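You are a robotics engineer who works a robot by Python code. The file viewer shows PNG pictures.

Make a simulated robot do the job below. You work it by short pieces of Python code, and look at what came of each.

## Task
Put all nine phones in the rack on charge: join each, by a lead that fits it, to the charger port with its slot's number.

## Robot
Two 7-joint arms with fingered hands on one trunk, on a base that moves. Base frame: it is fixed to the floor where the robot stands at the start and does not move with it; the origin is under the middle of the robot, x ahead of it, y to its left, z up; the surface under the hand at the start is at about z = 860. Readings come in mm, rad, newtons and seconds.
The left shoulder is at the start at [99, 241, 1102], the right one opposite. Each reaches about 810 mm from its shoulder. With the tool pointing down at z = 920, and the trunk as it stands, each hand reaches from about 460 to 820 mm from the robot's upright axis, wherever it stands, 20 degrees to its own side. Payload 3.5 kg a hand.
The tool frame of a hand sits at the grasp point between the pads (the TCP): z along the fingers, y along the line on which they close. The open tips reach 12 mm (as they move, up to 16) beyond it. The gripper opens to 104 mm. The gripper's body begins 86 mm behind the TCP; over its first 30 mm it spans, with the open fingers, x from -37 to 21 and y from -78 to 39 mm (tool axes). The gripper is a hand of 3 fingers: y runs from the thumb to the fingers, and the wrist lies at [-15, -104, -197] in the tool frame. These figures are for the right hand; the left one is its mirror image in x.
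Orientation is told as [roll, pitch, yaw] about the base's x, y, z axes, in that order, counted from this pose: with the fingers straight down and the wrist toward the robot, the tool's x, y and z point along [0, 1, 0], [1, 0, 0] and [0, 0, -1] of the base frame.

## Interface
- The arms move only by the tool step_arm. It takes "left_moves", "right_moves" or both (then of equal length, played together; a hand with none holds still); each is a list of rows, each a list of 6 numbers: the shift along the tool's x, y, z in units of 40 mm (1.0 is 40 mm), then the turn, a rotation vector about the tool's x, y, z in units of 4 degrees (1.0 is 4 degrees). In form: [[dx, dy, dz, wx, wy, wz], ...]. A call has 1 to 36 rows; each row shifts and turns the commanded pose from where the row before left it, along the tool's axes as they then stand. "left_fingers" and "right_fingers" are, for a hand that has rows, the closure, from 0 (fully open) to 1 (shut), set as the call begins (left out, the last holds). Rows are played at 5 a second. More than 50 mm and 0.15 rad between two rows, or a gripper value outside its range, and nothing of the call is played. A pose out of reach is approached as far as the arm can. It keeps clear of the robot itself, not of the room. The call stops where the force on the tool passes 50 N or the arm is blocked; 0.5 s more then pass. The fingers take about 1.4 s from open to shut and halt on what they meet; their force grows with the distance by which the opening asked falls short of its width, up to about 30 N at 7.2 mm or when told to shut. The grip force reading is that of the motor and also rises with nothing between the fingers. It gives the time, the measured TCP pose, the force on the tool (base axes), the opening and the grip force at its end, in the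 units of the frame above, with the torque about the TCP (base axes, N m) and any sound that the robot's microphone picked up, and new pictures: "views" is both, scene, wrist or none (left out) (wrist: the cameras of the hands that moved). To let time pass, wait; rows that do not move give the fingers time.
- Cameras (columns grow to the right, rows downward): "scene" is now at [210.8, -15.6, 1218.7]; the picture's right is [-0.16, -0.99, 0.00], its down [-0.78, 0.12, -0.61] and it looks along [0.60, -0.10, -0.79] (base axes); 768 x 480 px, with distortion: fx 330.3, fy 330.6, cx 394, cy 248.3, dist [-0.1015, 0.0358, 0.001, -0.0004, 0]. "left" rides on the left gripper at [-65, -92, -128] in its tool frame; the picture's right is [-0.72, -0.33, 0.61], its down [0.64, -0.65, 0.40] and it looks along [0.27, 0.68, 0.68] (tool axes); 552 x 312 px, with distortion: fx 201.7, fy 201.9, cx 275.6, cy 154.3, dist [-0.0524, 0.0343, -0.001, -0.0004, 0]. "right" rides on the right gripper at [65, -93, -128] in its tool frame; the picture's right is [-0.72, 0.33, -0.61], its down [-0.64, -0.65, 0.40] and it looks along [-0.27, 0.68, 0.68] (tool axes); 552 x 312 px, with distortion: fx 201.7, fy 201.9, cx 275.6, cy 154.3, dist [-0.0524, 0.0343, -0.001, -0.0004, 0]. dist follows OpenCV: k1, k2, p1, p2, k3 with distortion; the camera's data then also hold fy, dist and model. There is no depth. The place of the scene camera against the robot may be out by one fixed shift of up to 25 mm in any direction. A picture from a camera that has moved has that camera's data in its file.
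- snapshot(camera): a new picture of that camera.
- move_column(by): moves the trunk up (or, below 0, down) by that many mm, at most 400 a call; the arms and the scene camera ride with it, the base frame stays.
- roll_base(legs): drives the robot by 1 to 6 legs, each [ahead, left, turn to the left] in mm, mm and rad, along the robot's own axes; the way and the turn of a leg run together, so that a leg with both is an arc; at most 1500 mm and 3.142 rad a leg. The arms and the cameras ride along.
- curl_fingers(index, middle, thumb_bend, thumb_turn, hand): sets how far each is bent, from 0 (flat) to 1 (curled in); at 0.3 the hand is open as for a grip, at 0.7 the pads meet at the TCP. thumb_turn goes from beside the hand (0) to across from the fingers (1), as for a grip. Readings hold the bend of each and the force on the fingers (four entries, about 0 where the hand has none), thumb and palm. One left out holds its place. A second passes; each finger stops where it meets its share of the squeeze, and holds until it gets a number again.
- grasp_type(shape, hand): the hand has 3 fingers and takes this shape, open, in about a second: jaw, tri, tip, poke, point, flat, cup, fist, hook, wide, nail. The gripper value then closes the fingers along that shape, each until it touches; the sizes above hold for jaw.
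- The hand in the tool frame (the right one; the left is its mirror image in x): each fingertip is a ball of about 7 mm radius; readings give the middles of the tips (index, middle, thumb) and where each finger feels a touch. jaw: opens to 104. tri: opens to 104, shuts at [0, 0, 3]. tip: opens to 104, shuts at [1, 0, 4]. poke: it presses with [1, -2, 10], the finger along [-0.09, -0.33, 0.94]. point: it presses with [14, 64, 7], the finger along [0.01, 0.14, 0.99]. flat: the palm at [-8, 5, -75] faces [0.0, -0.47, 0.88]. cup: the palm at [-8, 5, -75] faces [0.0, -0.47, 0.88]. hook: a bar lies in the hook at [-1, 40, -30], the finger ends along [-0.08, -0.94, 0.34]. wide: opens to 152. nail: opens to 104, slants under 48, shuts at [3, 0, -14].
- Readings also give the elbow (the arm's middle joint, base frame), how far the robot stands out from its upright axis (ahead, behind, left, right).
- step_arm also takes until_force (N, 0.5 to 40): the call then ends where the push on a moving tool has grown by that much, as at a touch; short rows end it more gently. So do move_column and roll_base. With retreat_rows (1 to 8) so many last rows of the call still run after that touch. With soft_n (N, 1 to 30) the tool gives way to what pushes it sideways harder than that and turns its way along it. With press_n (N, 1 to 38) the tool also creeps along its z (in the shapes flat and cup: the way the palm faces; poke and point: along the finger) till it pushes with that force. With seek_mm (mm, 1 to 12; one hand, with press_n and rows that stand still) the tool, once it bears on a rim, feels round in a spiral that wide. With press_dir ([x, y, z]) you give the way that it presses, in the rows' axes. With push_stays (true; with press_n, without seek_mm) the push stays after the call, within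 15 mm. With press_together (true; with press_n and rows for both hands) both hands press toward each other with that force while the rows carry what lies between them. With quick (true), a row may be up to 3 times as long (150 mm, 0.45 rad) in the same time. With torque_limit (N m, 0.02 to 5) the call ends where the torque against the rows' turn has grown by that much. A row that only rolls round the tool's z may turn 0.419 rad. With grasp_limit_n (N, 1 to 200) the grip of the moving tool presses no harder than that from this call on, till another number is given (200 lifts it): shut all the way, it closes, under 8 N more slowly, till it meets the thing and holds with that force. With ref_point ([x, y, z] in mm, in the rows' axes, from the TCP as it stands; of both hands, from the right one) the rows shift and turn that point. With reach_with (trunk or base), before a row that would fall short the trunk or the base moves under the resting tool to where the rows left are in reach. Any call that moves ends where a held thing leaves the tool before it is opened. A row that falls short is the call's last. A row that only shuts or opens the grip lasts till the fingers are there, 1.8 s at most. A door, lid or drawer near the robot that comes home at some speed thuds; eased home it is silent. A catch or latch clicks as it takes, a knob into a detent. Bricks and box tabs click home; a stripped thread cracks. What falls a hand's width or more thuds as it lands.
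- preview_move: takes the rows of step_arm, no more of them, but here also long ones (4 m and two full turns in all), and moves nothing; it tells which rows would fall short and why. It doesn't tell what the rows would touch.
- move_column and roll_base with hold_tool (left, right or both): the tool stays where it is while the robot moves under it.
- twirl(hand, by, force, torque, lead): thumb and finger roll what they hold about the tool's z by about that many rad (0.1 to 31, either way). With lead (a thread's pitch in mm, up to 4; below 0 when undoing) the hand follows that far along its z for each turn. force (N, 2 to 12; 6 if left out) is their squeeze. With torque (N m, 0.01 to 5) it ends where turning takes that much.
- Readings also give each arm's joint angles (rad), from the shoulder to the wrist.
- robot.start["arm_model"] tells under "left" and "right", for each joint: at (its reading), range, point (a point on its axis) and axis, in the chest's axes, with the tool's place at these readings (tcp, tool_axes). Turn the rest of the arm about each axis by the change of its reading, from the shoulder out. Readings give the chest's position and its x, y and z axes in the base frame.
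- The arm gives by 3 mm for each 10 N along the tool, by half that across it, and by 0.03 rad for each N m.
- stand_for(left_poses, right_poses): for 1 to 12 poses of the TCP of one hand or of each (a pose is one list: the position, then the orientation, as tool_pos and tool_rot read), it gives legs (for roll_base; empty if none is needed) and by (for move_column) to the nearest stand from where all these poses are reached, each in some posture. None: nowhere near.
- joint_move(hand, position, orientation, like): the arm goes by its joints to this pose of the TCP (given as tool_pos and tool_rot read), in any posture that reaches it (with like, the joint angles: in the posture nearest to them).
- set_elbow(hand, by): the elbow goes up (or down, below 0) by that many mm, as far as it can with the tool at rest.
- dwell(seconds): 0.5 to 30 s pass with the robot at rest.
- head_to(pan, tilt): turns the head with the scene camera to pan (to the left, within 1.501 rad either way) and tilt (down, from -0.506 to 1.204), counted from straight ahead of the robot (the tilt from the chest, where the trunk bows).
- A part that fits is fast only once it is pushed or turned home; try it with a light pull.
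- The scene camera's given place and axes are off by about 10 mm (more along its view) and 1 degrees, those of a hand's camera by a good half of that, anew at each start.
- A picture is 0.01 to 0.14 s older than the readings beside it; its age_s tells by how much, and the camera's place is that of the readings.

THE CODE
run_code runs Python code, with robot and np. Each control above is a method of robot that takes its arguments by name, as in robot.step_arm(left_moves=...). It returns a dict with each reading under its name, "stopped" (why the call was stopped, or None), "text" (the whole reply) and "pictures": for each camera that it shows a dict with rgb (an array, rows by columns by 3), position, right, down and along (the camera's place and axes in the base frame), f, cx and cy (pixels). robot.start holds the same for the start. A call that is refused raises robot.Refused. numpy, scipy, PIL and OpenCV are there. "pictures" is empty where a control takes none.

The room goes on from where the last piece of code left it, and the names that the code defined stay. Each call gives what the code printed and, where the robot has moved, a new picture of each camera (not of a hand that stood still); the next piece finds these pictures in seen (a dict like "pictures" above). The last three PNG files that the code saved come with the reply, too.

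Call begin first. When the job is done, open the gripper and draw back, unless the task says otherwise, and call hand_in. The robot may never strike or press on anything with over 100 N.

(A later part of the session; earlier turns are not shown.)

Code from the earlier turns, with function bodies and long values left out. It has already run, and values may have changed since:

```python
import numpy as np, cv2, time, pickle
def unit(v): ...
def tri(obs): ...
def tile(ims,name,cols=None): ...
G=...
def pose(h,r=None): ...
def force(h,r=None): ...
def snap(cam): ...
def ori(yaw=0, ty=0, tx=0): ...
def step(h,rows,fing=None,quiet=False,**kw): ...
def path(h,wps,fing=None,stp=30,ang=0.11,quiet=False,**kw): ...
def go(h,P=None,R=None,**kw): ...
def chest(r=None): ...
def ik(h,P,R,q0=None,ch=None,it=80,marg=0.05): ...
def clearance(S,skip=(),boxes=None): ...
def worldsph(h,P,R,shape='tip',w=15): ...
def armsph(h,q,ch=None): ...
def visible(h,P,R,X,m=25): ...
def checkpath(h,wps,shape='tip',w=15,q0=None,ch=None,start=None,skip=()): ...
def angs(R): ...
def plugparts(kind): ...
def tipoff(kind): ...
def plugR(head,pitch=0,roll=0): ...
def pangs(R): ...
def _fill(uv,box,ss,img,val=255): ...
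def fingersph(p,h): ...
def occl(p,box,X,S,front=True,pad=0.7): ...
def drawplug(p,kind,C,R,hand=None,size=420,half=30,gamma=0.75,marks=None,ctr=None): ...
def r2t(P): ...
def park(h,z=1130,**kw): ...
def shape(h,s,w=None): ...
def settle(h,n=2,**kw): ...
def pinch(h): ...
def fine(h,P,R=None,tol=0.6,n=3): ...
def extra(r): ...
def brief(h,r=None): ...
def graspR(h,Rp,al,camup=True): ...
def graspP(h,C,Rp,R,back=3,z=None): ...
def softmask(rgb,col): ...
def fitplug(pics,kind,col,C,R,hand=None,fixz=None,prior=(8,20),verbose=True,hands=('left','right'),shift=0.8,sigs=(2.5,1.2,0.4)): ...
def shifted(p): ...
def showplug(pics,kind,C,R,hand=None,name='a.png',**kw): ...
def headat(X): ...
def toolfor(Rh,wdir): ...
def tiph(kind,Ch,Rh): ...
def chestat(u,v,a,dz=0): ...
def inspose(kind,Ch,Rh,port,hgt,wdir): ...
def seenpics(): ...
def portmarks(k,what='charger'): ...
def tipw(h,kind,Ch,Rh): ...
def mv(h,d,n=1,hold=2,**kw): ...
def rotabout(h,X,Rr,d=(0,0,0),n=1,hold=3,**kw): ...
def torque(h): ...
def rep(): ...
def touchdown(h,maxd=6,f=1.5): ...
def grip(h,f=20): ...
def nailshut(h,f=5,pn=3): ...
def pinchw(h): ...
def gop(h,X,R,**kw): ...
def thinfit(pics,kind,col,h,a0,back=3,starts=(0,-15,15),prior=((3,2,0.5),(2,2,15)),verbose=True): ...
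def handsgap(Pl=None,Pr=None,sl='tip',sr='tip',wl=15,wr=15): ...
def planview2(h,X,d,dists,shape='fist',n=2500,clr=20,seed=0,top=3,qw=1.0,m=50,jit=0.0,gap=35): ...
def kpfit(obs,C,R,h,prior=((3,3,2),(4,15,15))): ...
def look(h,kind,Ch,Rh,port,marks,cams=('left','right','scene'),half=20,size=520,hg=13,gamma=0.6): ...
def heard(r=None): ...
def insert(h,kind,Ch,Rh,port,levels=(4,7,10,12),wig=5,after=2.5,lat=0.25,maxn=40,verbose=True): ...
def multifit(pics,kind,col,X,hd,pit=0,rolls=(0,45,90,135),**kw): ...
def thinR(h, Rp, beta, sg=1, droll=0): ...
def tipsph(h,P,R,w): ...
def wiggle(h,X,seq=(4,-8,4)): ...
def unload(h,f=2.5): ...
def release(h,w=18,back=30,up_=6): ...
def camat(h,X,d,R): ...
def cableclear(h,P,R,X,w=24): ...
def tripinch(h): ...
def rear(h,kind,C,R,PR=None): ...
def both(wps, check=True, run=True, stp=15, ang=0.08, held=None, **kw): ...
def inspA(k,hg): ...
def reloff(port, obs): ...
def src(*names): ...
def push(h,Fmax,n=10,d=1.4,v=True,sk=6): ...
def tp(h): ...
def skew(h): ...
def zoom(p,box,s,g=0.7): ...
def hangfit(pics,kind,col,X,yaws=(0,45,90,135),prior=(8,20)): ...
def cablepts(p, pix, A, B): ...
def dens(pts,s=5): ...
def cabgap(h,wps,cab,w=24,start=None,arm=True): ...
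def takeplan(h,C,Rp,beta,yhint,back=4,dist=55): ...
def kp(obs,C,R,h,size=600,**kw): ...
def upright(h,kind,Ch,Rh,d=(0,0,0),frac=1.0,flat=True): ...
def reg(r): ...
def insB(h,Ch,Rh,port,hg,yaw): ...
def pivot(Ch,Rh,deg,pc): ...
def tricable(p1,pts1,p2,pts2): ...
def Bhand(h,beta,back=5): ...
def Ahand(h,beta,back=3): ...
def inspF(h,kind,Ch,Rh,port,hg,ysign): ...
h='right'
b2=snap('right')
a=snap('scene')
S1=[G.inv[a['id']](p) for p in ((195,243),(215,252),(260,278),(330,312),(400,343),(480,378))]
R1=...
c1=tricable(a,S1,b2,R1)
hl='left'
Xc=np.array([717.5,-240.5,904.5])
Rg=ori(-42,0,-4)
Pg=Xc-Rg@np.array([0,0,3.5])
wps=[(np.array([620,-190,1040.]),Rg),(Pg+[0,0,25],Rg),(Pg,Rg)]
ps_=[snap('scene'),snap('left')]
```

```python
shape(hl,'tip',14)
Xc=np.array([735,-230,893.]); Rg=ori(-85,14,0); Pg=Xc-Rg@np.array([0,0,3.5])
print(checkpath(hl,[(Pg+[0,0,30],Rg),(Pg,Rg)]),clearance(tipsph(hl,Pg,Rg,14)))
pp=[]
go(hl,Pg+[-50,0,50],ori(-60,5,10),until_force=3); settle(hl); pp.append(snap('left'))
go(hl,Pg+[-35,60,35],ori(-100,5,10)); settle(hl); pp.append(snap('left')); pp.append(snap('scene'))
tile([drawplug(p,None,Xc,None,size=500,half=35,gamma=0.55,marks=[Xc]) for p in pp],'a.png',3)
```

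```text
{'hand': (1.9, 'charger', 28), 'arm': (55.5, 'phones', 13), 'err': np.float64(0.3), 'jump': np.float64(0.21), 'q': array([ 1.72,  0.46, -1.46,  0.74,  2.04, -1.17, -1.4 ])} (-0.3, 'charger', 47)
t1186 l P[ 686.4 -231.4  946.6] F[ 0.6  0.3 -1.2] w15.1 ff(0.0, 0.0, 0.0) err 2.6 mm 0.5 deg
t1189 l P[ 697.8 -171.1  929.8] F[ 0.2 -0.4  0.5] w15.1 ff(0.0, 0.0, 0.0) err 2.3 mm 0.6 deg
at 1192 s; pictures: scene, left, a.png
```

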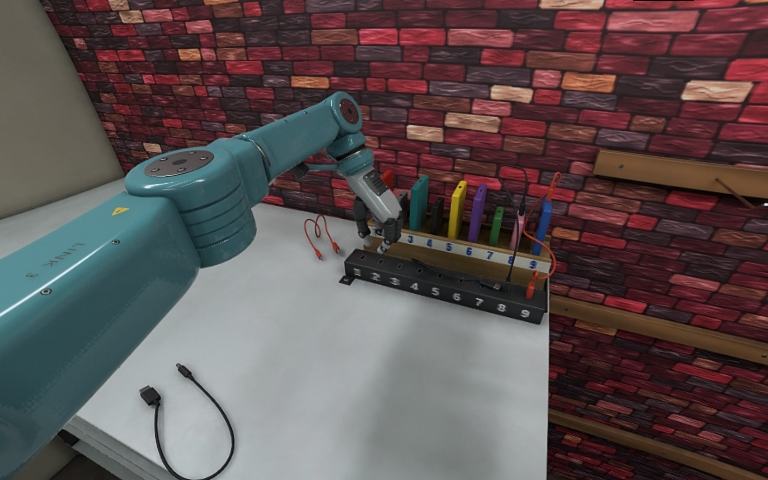

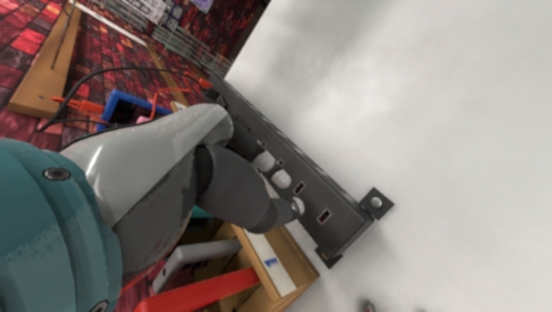

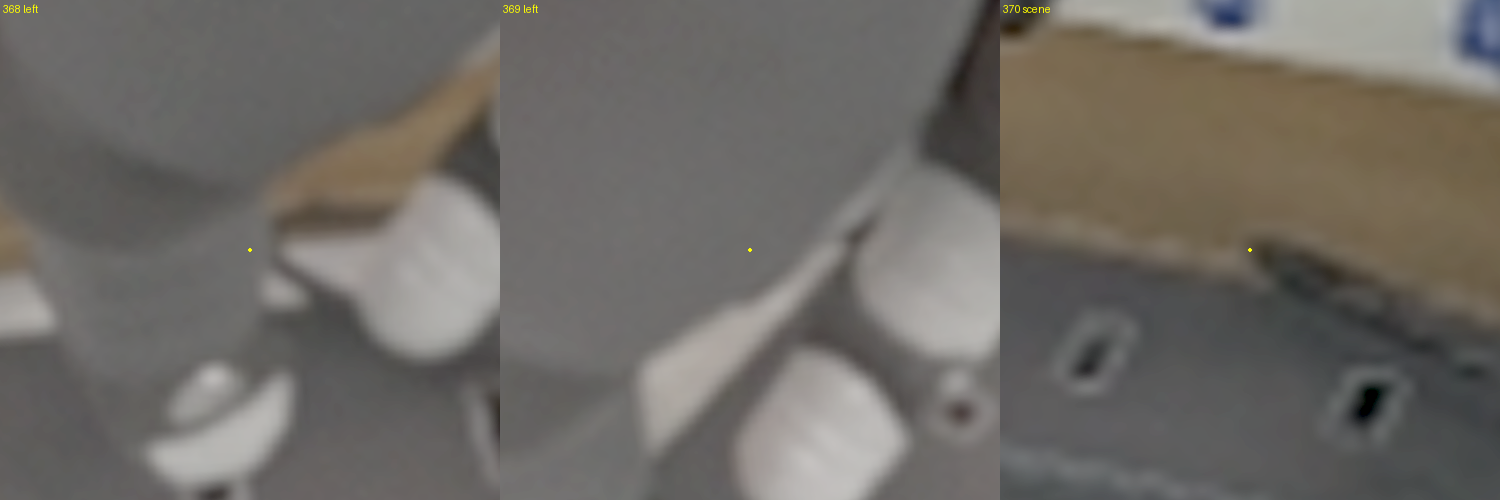

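```python
Xc=np.array([736,-231.5,893.]); Rg=ori(-80,13,0); Pg=Xc-Rg@np.array([0,0,3.5])
path(hl,[(Pg+[-15,10,40],Rg),(Pg+[0,0,22],Rg)],stp=15); settle(hl); print(pinchw(hl)-Xc)
d=Xc-pinchw(hl); mv(hl,d,n=6,until_force=2.5); tp(hl); print(pinchw(hl),force(hl))
p1=[snap('scene'),snap('left')]
tile([drawplug(p,None,Xc,None,size=600,half=30,gamma=0.55,marks=[pinchw(hl)]) for p in p1],'a.png',2)
```

```text
t1197 l P[ 736.3 -230.4  919.9] F[ 0.7 -0.1 -0.1] w15.1 ff(0.0, 0.0, 0.1) err 2.2 mm 0.3 deg
[ 0.7   2.01 23.59]
left tip [0.64, 0.93, 0.64, 1.0] [[-0.1, 13.7, 3.6], [8.8, -2.9, -47.0], [-0.3, -15.3, 3.3]] 15.1 [0.1, 0.1] None
[ 735.64 -233.52  892.29] [ 0.77  0.21 -0.2 ]
at 1201 s; pictures: scene, left, a.png
```

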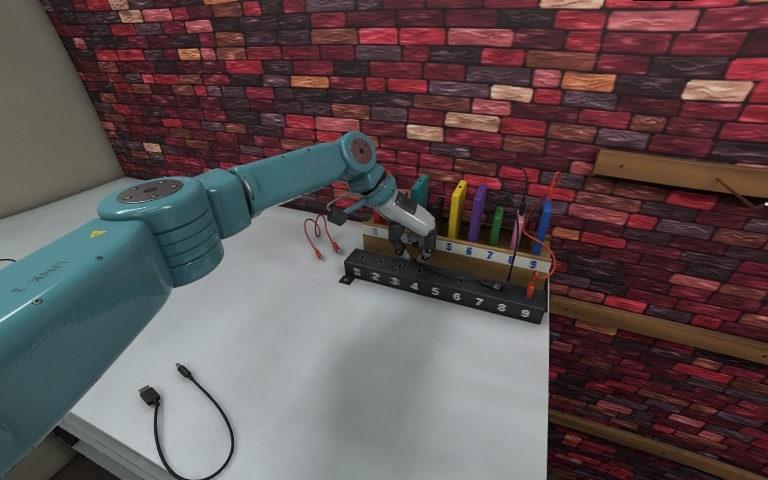

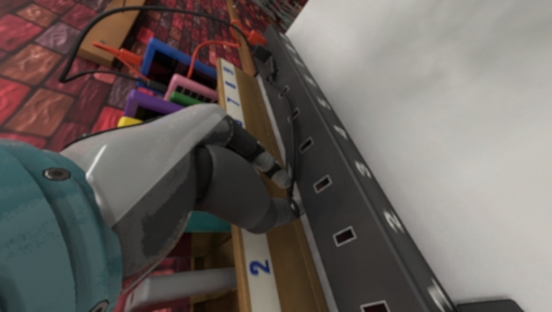

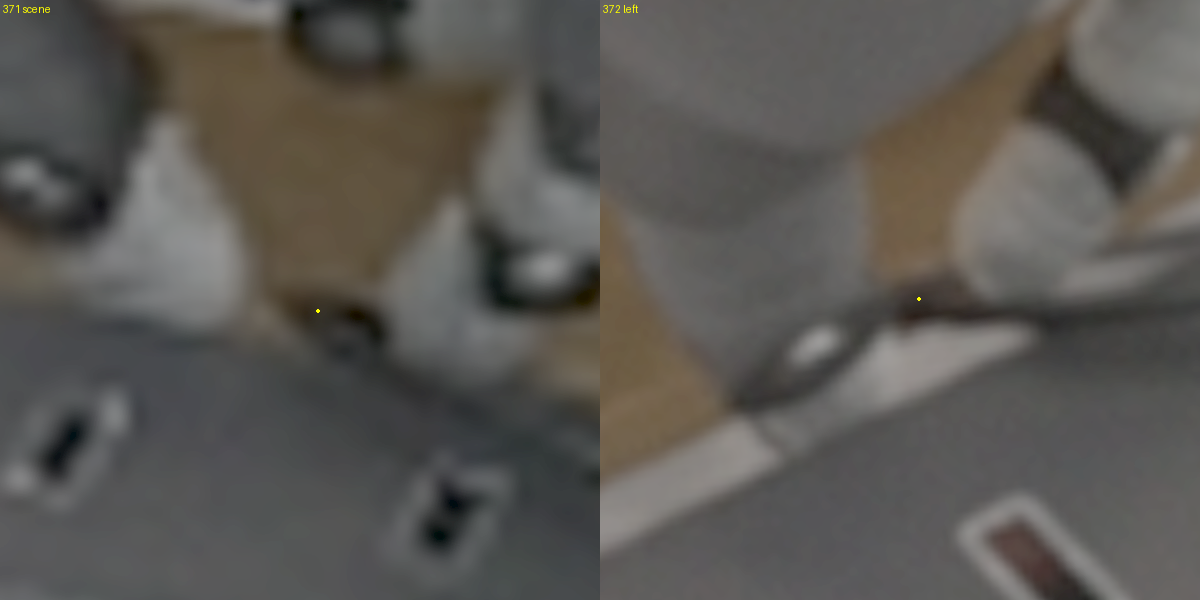

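```python
mv(hl,(0.5,1,-2),n=2,until_force=2.5); tp(hl)
step(hl,[[0]*6]*4,fing=1.0,grasp_limit_n=5,quiet=True); tp(hl)
mv(hl,(0,0,25),n=5); tp(hl)
ps_=[snap('scene'),snap('left')]
tile([drawplug(p,None,pinchw(hl),None,size=600,half=35,gamma=0.55) for p in ps_],'a.png',2)
```

```text
left tip [0.64, 0.93, 0.64, 1.0] [[-0.1, 13.7, 3.6], [8.8, -2.9, -47.0], [-0.3, -15.3, 3.3]] 15.1 [0.0, 0.2] None
left tip [0.69, 0.96, 0.7, 1.0] [[-0.8, 3.0, 3.8], [9.0, -3.9, -51.8], [-0.2, -8.1, 2.5]] 0.2 [0.0, 0.0] None
left tip [0.69, 1.0, 0.7, 1.0] [[-0.8, 3.0, 3.8], [8.6, -1.9, -56.9], [-0.2, -8.1, 2.5]] 0.2 [0.1, 0.0] None
at 1212 s; pictures: scene, left, a.png
```

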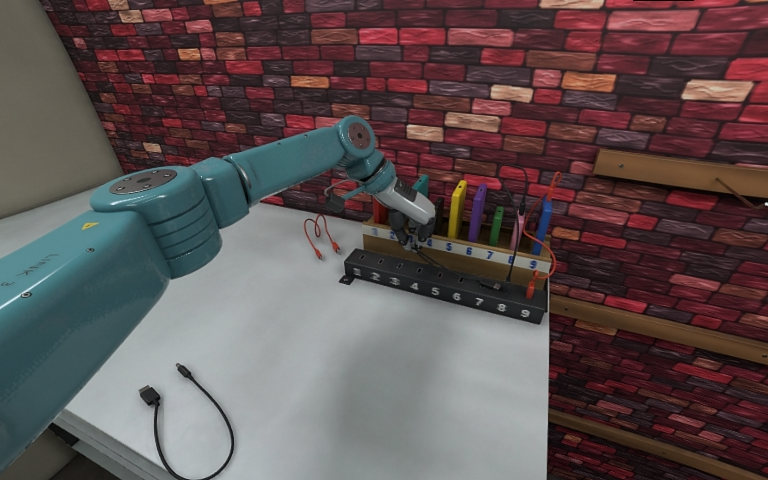

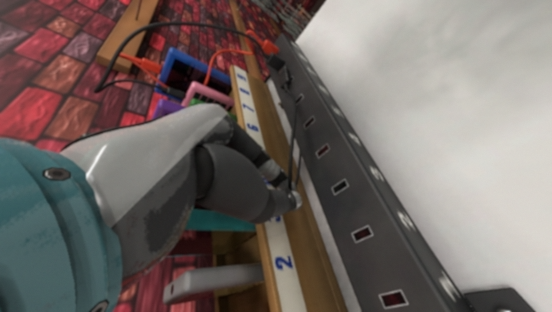

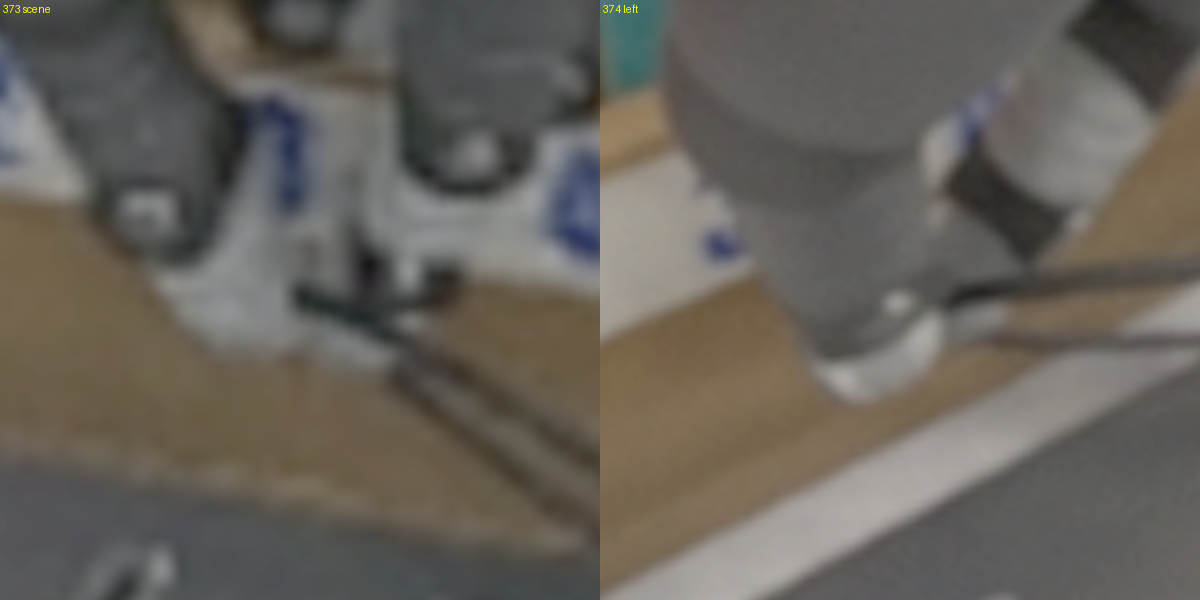

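```python
P,R=pose(hl)
wps=[(np.array([728,-255,1000.]),R),(np.array([722,-290,1080.]),R)]; print(checkpath(hl,wps))
path(hl,wps,stp=10,until_force=None) if False else path(hl,wps,stp=8); tp(hl)
headat((720,-300,1000)); a=snap('scene'); zoom(a,(290,130,500,360),4).save('a.png')
```

```text
{'hand': (13.2, 'phones', 40), 'arm': (92.1, 'phones', 13), 'err': np.float64(0.1), 'jump': np.float64(0.06), 'q': array([ 2.08,  0.31, -1.51,  0.67,  2.07, -1.36, -1.08])}
t1220 l P[ 722.6 -290.5 1079.4] F[-0.2 -1.3 -0.2] w0.2 ff(0.0, 0.0, 0.0) err 1.0 mm 0.0 deg
left tip [0.7, 1.0, 0.7, 1.0] [[-0.8, 3.0, 3.8], [8.6, -1.9, -56.9], [-0.2, -8.1, 2.5]] 0.2 [0.0, 0.0] None
at 1223 s; pictures: scene, left, a.png
```

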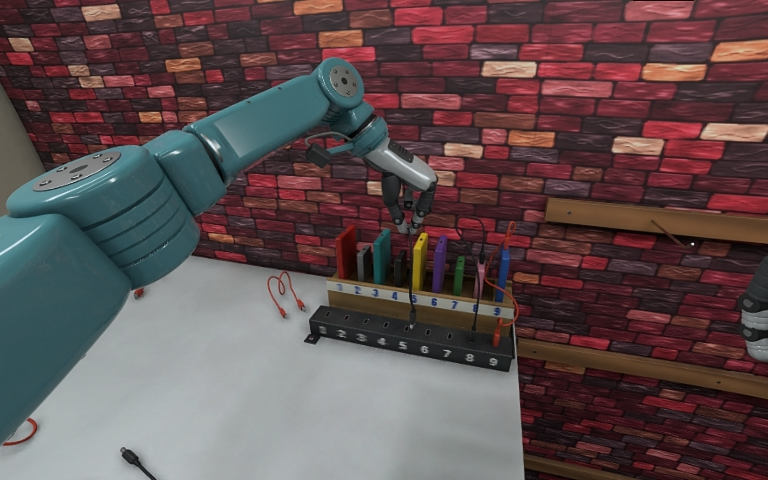

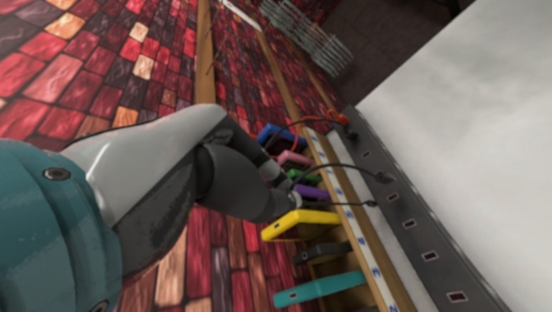

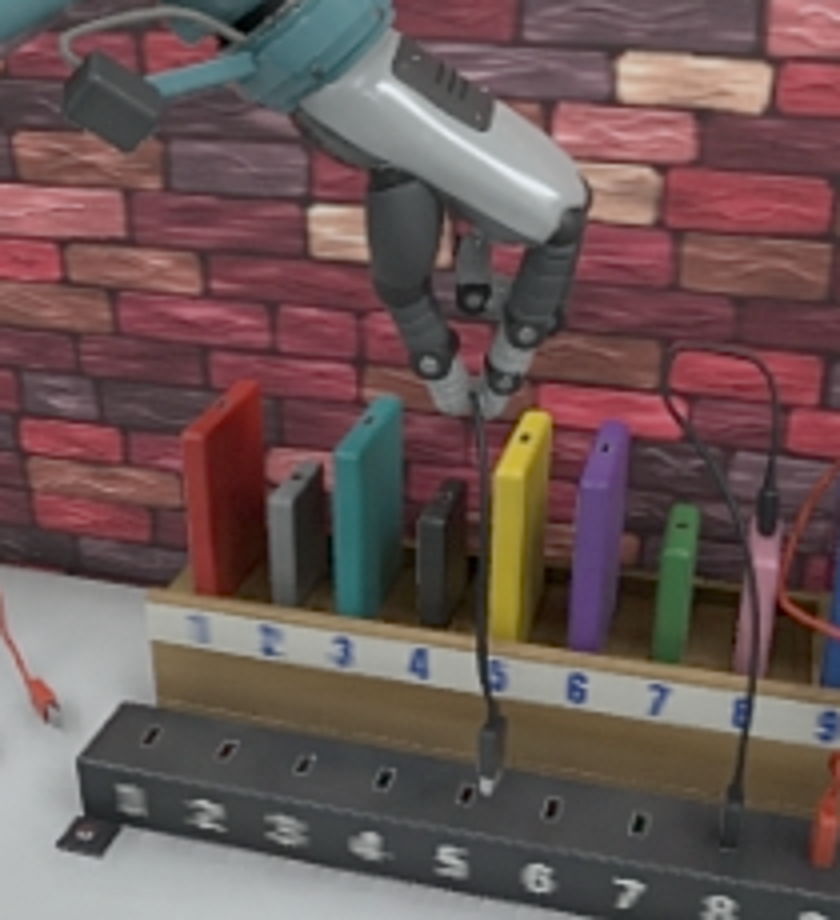

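```python
P,R=pose(hl)
wps=[(np.array([715,-295,1150.]),R),(np.array([565,-345,1165.]),R)]; print(checkpath(hl,wps))
path(hl,wps,stp=10); tp(hl); headat((540,-350,1020)); reg(robot.dwell(seconds=2))
h='right'; shape(h,'tip',24)
a=snap('scene'); c=snap('left'); b=snap('right'); zoom(a,(290,100,500,360),3).save('a.png')
```

```text
{'hand': (87.2, 'phones', 28), 'arm': (167.4, 'wall', 13), 'err': np.float64(2.8), 'jump': np.float64(0.47), 'q': array([ 2.3 ,  0.58, -1.45,  1.5 ,  2.05, -1.3 , -0.44])}
t1232 l P[ 565.  -346.3 1164.9] F[ 0.8  0.6 -0.6] w0.2 ff(0.0, 0.0, 0.0) err 1.3 mm 0.0 deg
left tip [0.7, 1.0, 0.7, 1.0] [[-0.8, 3.0, 3.8], [8.6, -1.9, -56.9], [-0.2, -8.1, 2.5]] 0.2 [0.0, 0.0] None
at 1236 s; pictures: scene, right, left, a.png
```

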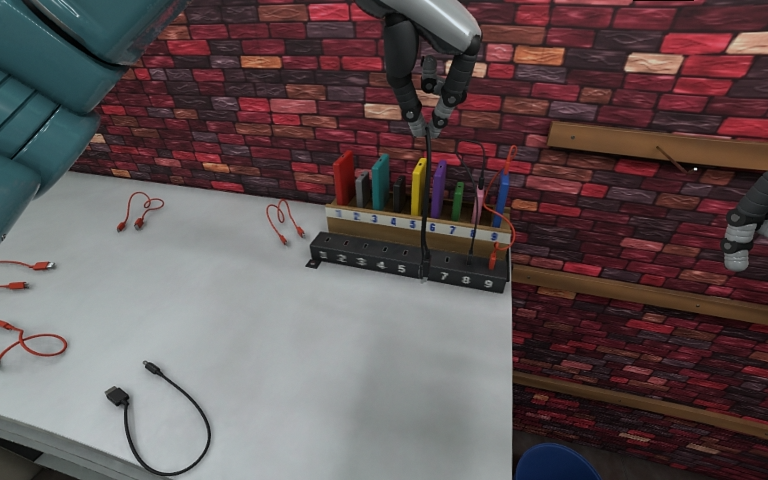

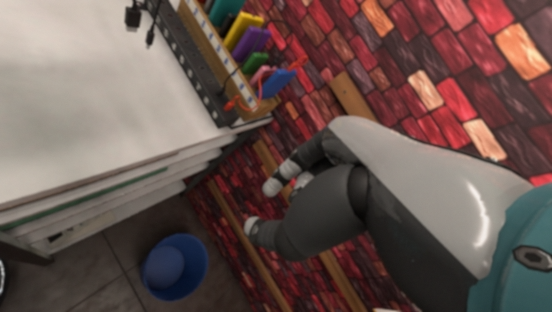

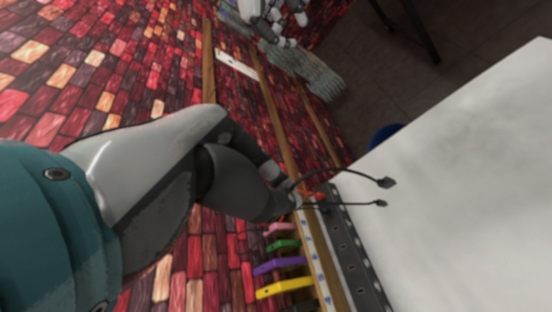

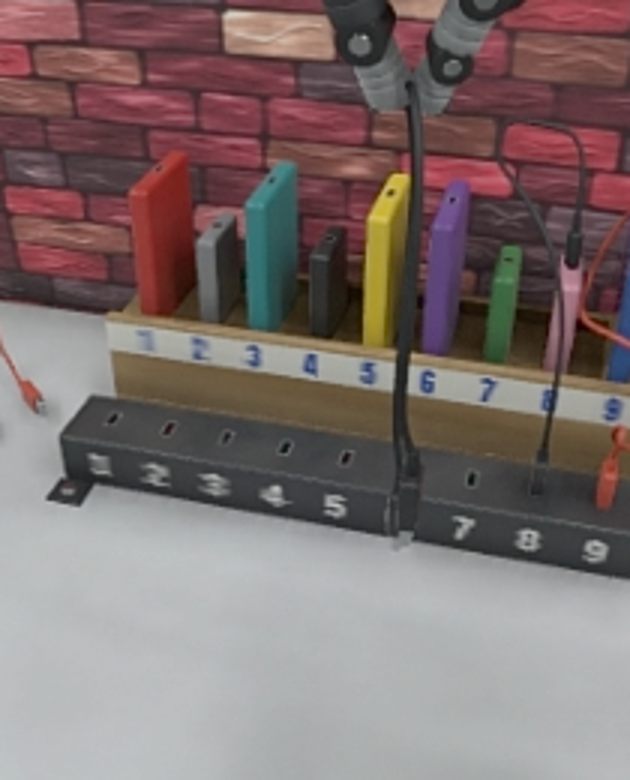

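```python
Xa=tri([(b,(132,16)),(c,(387,182)),(a,(425,268))])[0]; Xb=tri([(b,(150,37)),(c,(381,203))])[0]; print(Xa,Xb)
def fullgap(h,P,R,q0=None):
    o='left' if h=='right' else 'right'; ch=chest(); q,e=ik(h,P,R,q0)
    A=np.r_[worldsph(h,P,R),armsph(h,q,ch)]; B=np.r_[worldsph(o,*pose(o)),armsph(o,np.array(G.r[o+'_joint angles']),ch)]
    return round(float((np.linalg.norm(A[:,None,:3]-B[None,:,:3],axis=2)-A[:,None,3]-B[None,:,3]).min()),1),round(e,1)
def views(h,X,vs,scene=True,others=(),stp=25):
    pp=[]
    for d,R in vs:
        P=camat(h,X,d,R); cc=min([cableclear(h,P,R,np.array(Y)) for Y in (X,)+tuple(others)]); fg=fullgap(h,P,R); cp=checkpath(h,[(P,R)])
        print('view',P.round(0),'cable',cc,'gap',fg,cp['hand'],cp['err'],visible(h,P,R,X))
        assert cc>12 and fg[0]>15 and cp['hand'][0]>10 and cp['err']<8
        go(h,P,R,stp=stp,quiet=True); settle(h,3); pp.append(snap(h))
        if scene and len(pp)==1: pp.append(snap('scene'))
    return pp
pp=views(h,Xa,[((0,-110,85),ori(60,0,0)),((-70,-65,90),ori(25,0,5))],scene=False,others=(Xb,))
Ca,Ra_=hangfit(pp+[c],'A','black',Xa); showplug(pp+[c,a],'A',Ca,Ra_)
```

```text
[ 527.17 -359.18 1019.24] [ 559.44 -350.96  984.53]
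view [ 626. -428.  969.] cable 72.6 gap (88.7, np.float64(0.0)) (82.7, 'charger', 28) 0.0 True
view [ 551. -452.  967.] cable 66.3 gap (86.8, np.float64(0.0)) (90.1, 'charger', 28) 0.0 True
hang [ 528.5 -362.1 1025.8] axis [-0.03 -0.38 -0.93] normal [ 0.79  0.56 -0.26] nyaw 36 cost 591
at 1242 s; pictures: scene, right, a.png
```

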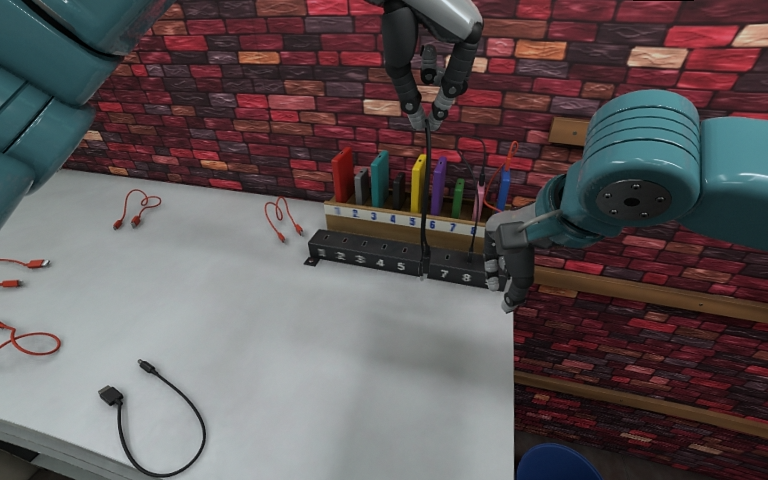

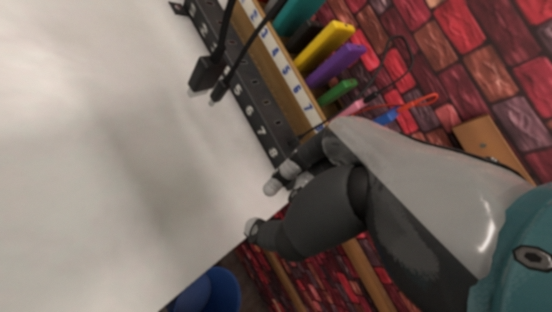

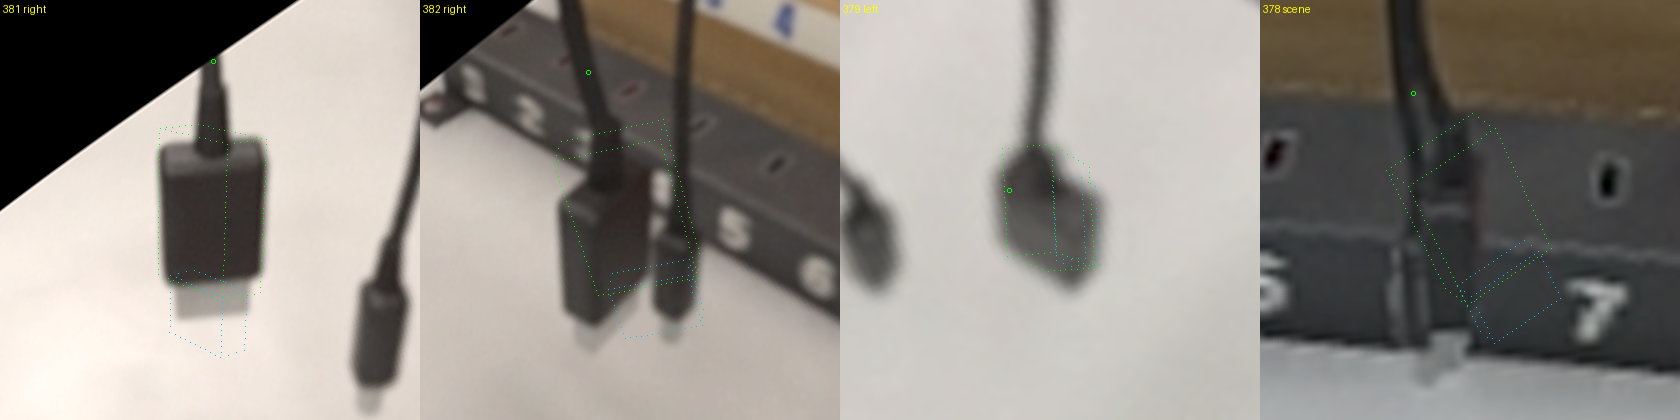

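```python
pp2=views(h,Xa,[((0,-120,95),ori(60,0,0)),((55,-95,95),ori(92,0,0))],scene=False,others=(Xb,))
Ca,Ra_=hangfit([pp[0],pp2[1],c],'A','black',Xa,yaws=(70,100)); showplug([pp[0],pp2[1],c,pp[1]],'A',Ca,Ra_)
```

```text
view [ 626. -438.  979.] cable 78.8 gap (93.8, np.float64(0.0)) (91.7, 'charger', 28) 0.1 True
view [ 644. -367.  979.] cable 60.2 gap (72.2, np.float64(0.2)) (89.3, 'charger', 28) 0.2 True
hang [ 529.9 -360.4 1020. ] axis [ 0.03 -0.09 -1.  ] normal [ 0.13  0.99 -0.08] nyaw 83 cost 151
at 1248 s; pictures: scene, right, a.png
```

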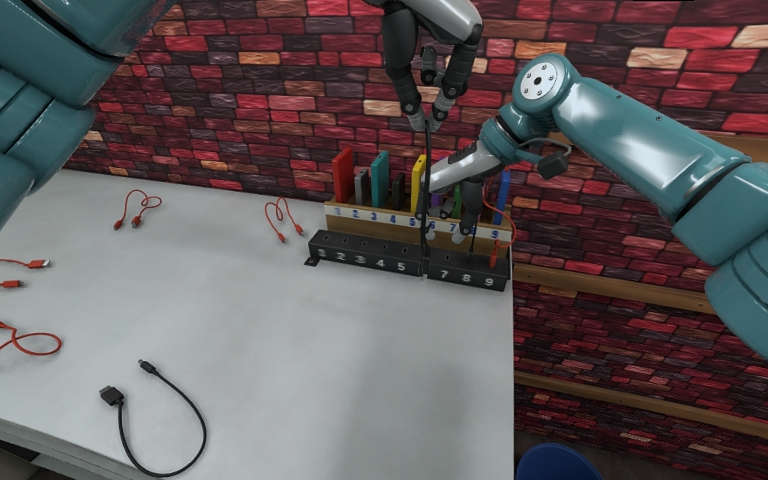

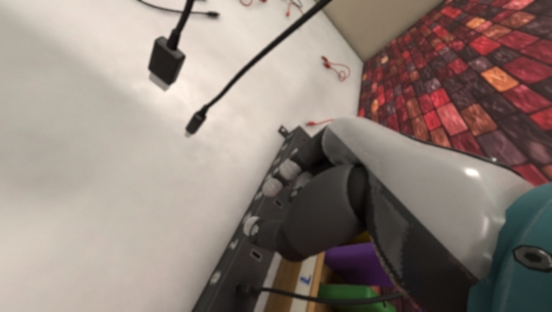

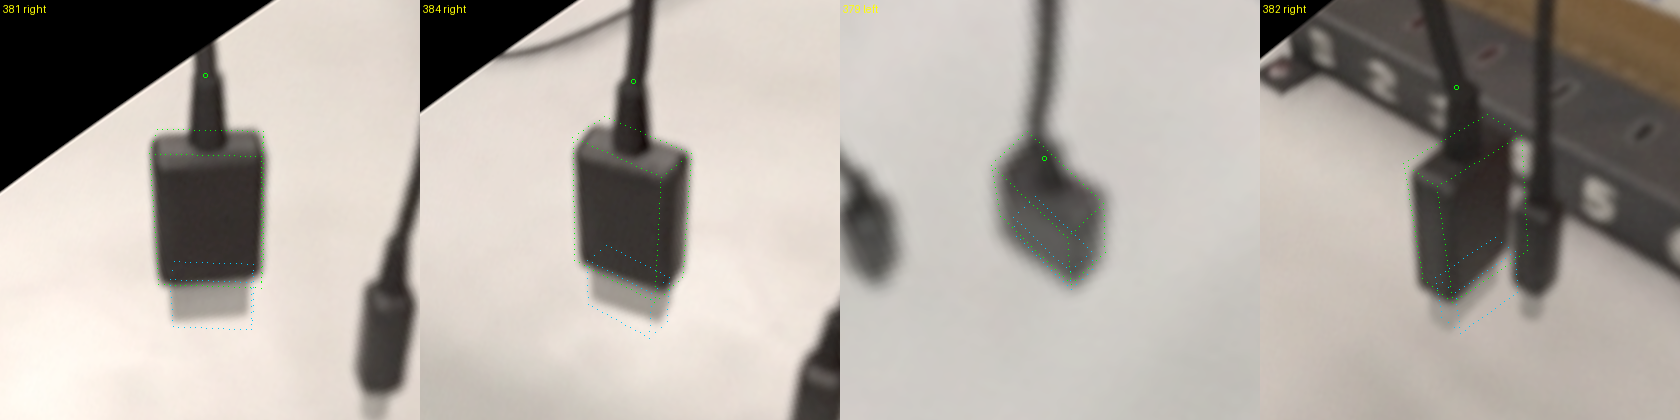

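```python
def frameAN(a,n): a=unit(a); n=unit(np.array(n)-a*(a@np.array(n))); return np.c_[a,np.cross(n,a),n]
Ra_=frameAN(np.array([0.03,-0.06,-1]),(0.06,1,0)); Ca=Ca+[-0.7,0.5,0]
Pg,Rg,ap=takeplan(h,Ca,Ra_,43,np.array([0,1.,0]),back=3.5); print(Pg,angs(Rg))
Ph=pinchw(hl); cabA=[Ca+[0,0,11],Ca+[0,4,60],Ca+[8,10,120],Ph]; cabB=[Xb-[0,0,20],Xb+[8,0,60],Xb+[18,0,140],Ph]
wps=[(np.array([620,-470,1000.]),ori(80,-5,0)),(np.array([500,-450,1020.]),ori(80,-30,0)),(Pg-ap*55,Rg),(Pg,Rg)]
print(checkpath(h,wps,w=24),cabgap(h,wps,cabA),cabgap(h,wps,cabB),fullgap(h,Pg,Rg))
path(h,wps[:3],stp=20); go(h,Pg,Rg,stp=8,until_force=3); settle(h,3); print(pinchw(h)-Ca)
ps_=[snap('right'),snap('left')]; G.shift={}; showplug(ps_,'A',Ca,Ra_,marks=[pinchw(h)],size=550)
```

```text
[ 526.61 -359.41 1025.94] [ 89.76 -44.83   4.69]
{'hand': (94.8, 'charger', 28), 'arm': (141.5, 'pegs', 12), 'err': np.float64(0.2), 'jump': np.float64(0.23), 'q': array([ 2.04,  0.28, -1.53,  2.06,  0.97, -1.15,  0.18])} [(83.8, 6), (52.9, 25), (38.7, 46), (10.7, 47)] [(44.7, 6), (67.5, 25), (73.7, 46), (28.8, 46)] (89.5, np.float64(0.0))
t1252 r P[ 470.1 -353.9 1026.6] F[-0.4  0.9  0.3] w26.2 ff(0.0, 0.1, 0.0) err 2.3 mm 0.4 deg
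t1255 r P[ 526.8 -358.7 1022.7] F[ 0.2 -0.5  0.3] w26.2 ff(0.0, 0.0, 0.1) err 3.3 mm 0.3 deg
[0.27 0.   0.55]
at 1255 s; pictures: scene, right, a.png
```

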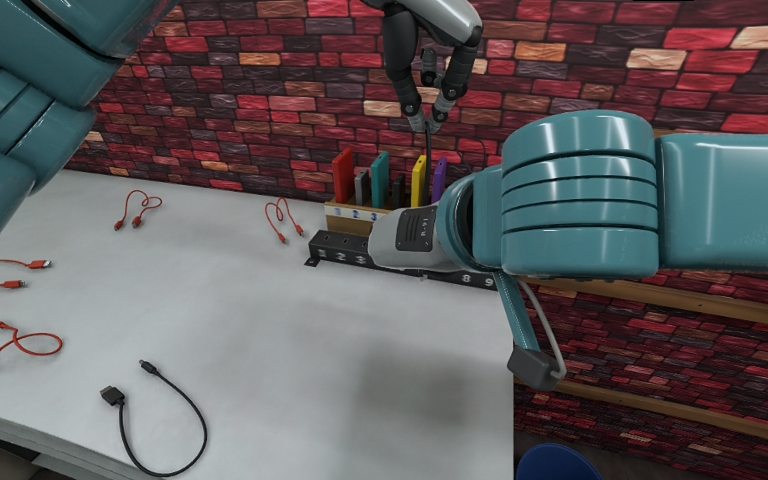

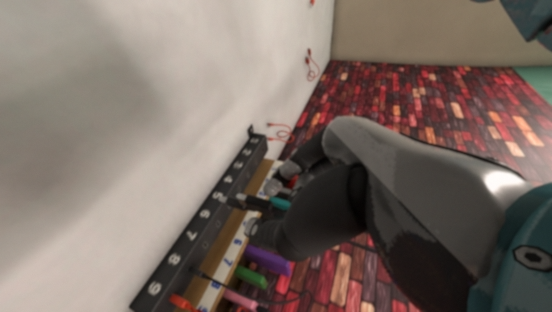

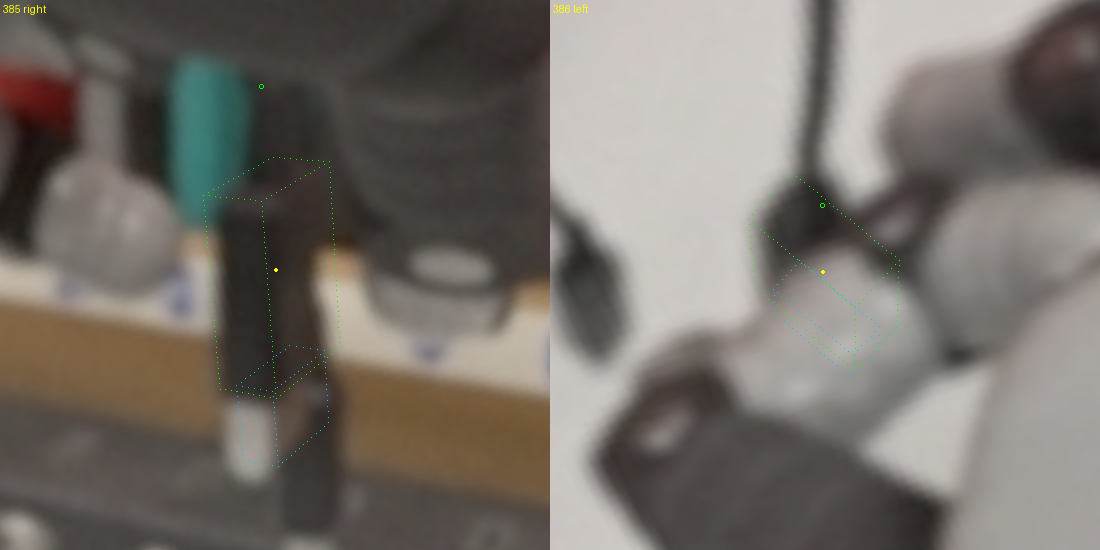

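```python
mv(h,(0,0,2),n=1)
step(h,[[0]*6]*4,fing=1.0,grasp_limit_n=5,quiet=True); tp(h)
step(h,[[0]*6]*4,fing=1.0,grasp_limit_n=14,quiet=True); tp(h)
P,R=pose(h); CAh=R.T@(Ca-[0,0,1]-P); RAh=R.T@Ra_; CAh[1]=pinch(h)[1]; print(CAh)
ps_=[snap('right'),snap('left')]; G.shift={}; showplug(ps_,'A',CAh,RAh,h,marks=[pinchw(h)],size=550)
```

```text
right tip [0.68, 0.98, 0.67, 1.0] [[1.7, 7.8, 4.0], [-8.8, -3.3, -55.0], [0.0, -10.8, 2.4]] 5.3 [3.8, 3.8] [[0.9, 3.2, 3.8], None, [1.7, -4.8, 2.8]]
right tip [0.7, 1.0, 0.67, 1.0] [[4.3, 7.0, 4.0], [-9.0, -3.6, -57.6], [-0.8, -9.7, 1.6]] 4.6 [11.1, 11.2] [[2.9, 3.6, 4.1], None, [2.5, -4.8, 2.3]]
[ 3.57 -1.35  6.21]
at 1259 s; pictures: scene, right, a.png
```

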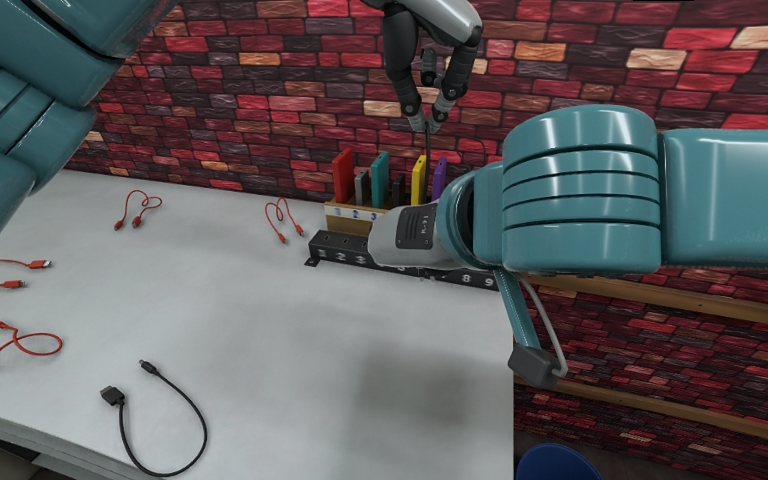

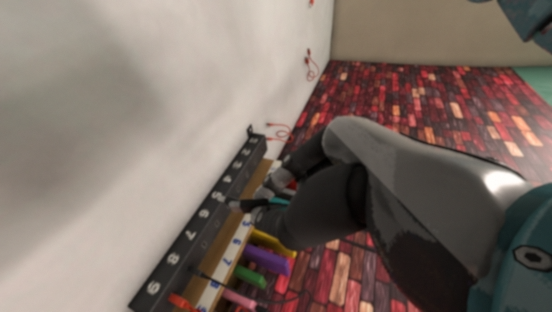

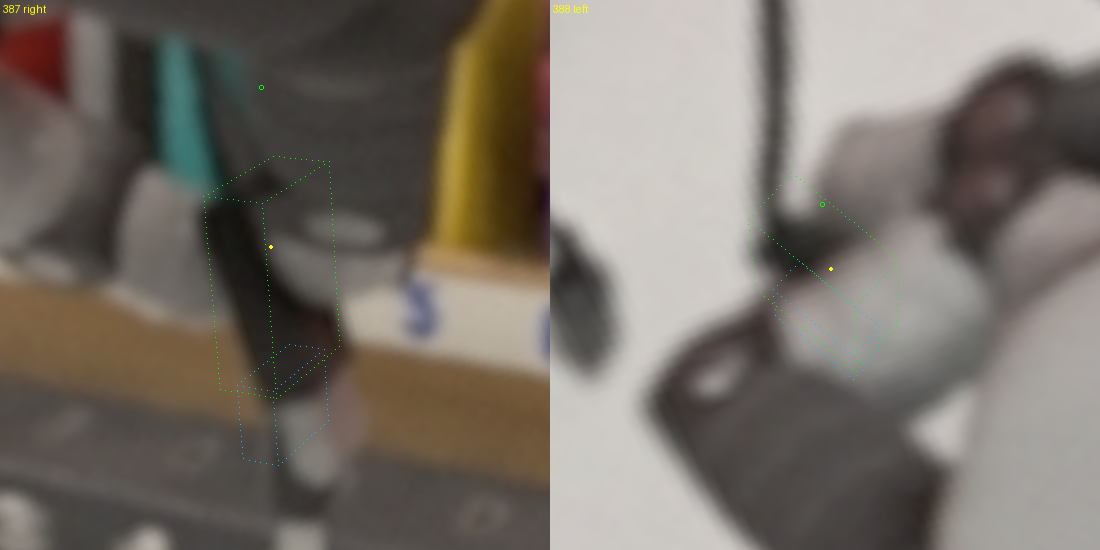

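```python
step(h,[[0]*6]*2,fing=1-14/103.,grasp_limit_n=4,quiet=True); tp(h)
step(h,[[0]*6]*4,fing=1.0,grasp_limit_n=4,quiet=True); tp(h)
reg(robot.curl_fingers(thumb_turn=0.985,hand=h)); tp(h)
step(h,[[0]*6],grasp_limit_n=8,quiet=True); tp(h)
reg(robot.curl_fingers(thumb_bend=0.78,hand=h)); tp(h)
ps_=[snap('right'),snap('left')]; G.shift={}; showplug(ps_,'A',CAh,RAh,h,marks=[pinchw(h)],size=550)
```

```text
right tip [0.64, 0.93, 0.65, 1.0] [[0.1, 13.9, 3.1], [-8.8, -3.7, -48.0], [0.3, -15.0, 3.2]] 14.3 [0.1, 0.0] None
right tip [0.67, 0.97, 0.68, 1.0] [[1.1, 9.9, 4.4], [-8.5, -3.3, -54.0], [1.0, -8.9, 2.8]] 4.0 [3.9, 4.1] [[1.3, 5.1, 3.7], None, [0.9, -2.9, 3.3]]
right fingers [0.67, 0.98, 0.69, 1.0] [[1.1, 9.9, 4.4], [-9.2, -3.4, -54.7], [3.4, -10.2, 2.7]] 4.3 [3.6, 3.8] [[1.9, 5.2, 3.9], None, [2.5, -2.7, 2.3]]
right fingers [0.67, 0.98, 0.69, 1.0] [[1.1, 9.9, 4.4], [-9.2, -3.4, -54.7], [3.4, -10.2, 2.7]] 4.4 [3.4, 3.4] [[2.2, 3.8, 3.8], None, [2.1, -4.0, 3.2]]
right fingers [0.65, 0.98, 0.68, 1.0] [[0.2, 11.7, 5.2], [-9.2, -3.4, -54.7], [2.0, -7.3, 1.6]] 3.6 [5.3, 5.2] [[1.5, 7.5, 3.6], None, [0.9, -1.4, 3.1]]
at 1266 s; pictures: scene, a.png
```

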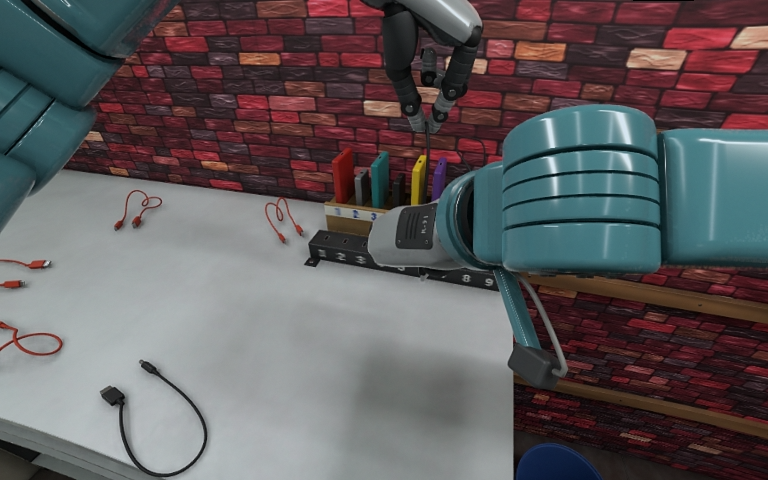

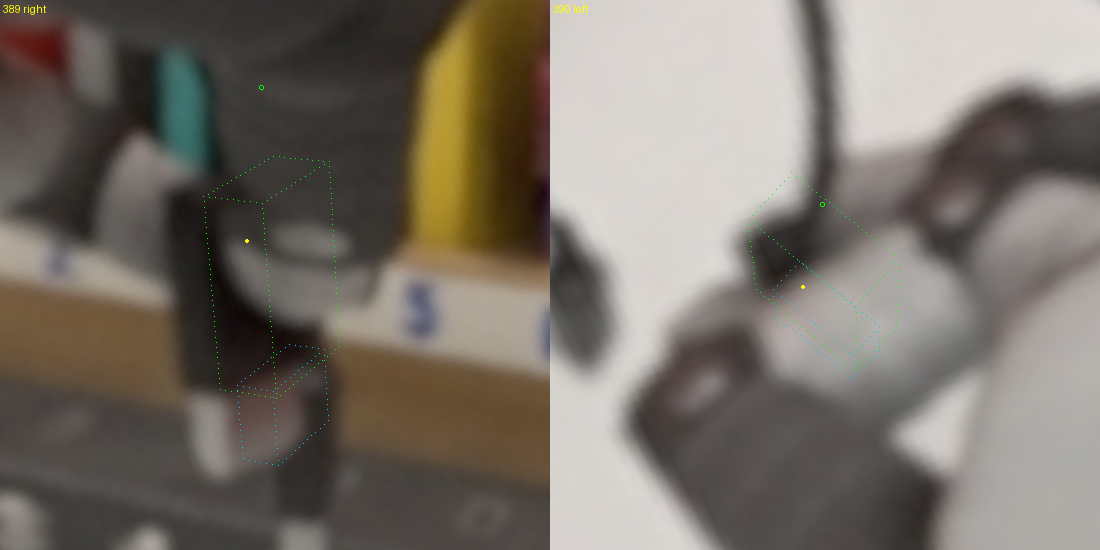

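```python
def pinchup(h,fs=(4,8),w=14,tries=3,tol=1.3):
    for i in range(tries):
        step(h,[[0]*6]*4,fing=1.0,grasp_limit_n=fs[0],quiet=True); tp(h)
        if abs(skew(h))<tol or i==tries-1: break
        step(h,[[0]*6]*2,fing=1-w/103.,quiet=True)
    for f in fs[1:]:
        step(h,[[0]*6]*4,fing=1.0,grasp_limit_n=f,quiet=True); tp(h)
        if abs(skew(h))>2.6: print('skewing'); break
step(h,[[0]*6]*2,fing=1-15/103.,grasp_limit_n=4,quiet=True); tp(h)
pinchup(h,(4,7,10))
ps_=[snap('right'),snap('left')]; G.shift={}; showplug(ps_,'A',CAh,RAh,h,marks=[pinchw(h)],size=550)
```

```text
right tip [0.63, 0.93, 0.65, 1.0] [[0.9, 15.1, 4.3], [-8.7, -4.3, -47.1], [0.1, -14.5, 2.8]] 14.5 [0.1, 0.0] None
right tip [0.67, 0.97, 0.7, 1.0] [[1.4, 8.9, 5.2], [-7.6, -4.1, -53.7], [0.2, -10.1, 4.3]] 0.0 [4.7, 4.8] [[0.7, 4.5, 3.4], None, [-0.2, -3.8, 3.8]]
right tip [0.67, 1.0, 0.69, 1.0] [[1.3, 9.3, 4.9], [-7.9, -1.7, -58.2], [0.1, -9.4, 2.9]] 0.6 [7.2, 7.2] [[1.3, 3.7, 3.5], None, [0.0, -3.4, 4.1]]
right tip [0.68, 1.0, 0.7, 1.0] [[1.8, 7.8, 4.3], [-7.8, -2.1, -58.1], [0.1, -9.4, 2.9]] 2.1 [10.6, 10.6] [[1.5, 3.8, 4.7], None, [0.0, -4.2, 3.8]]
at 1271 s; pictures: scene, a.png
```

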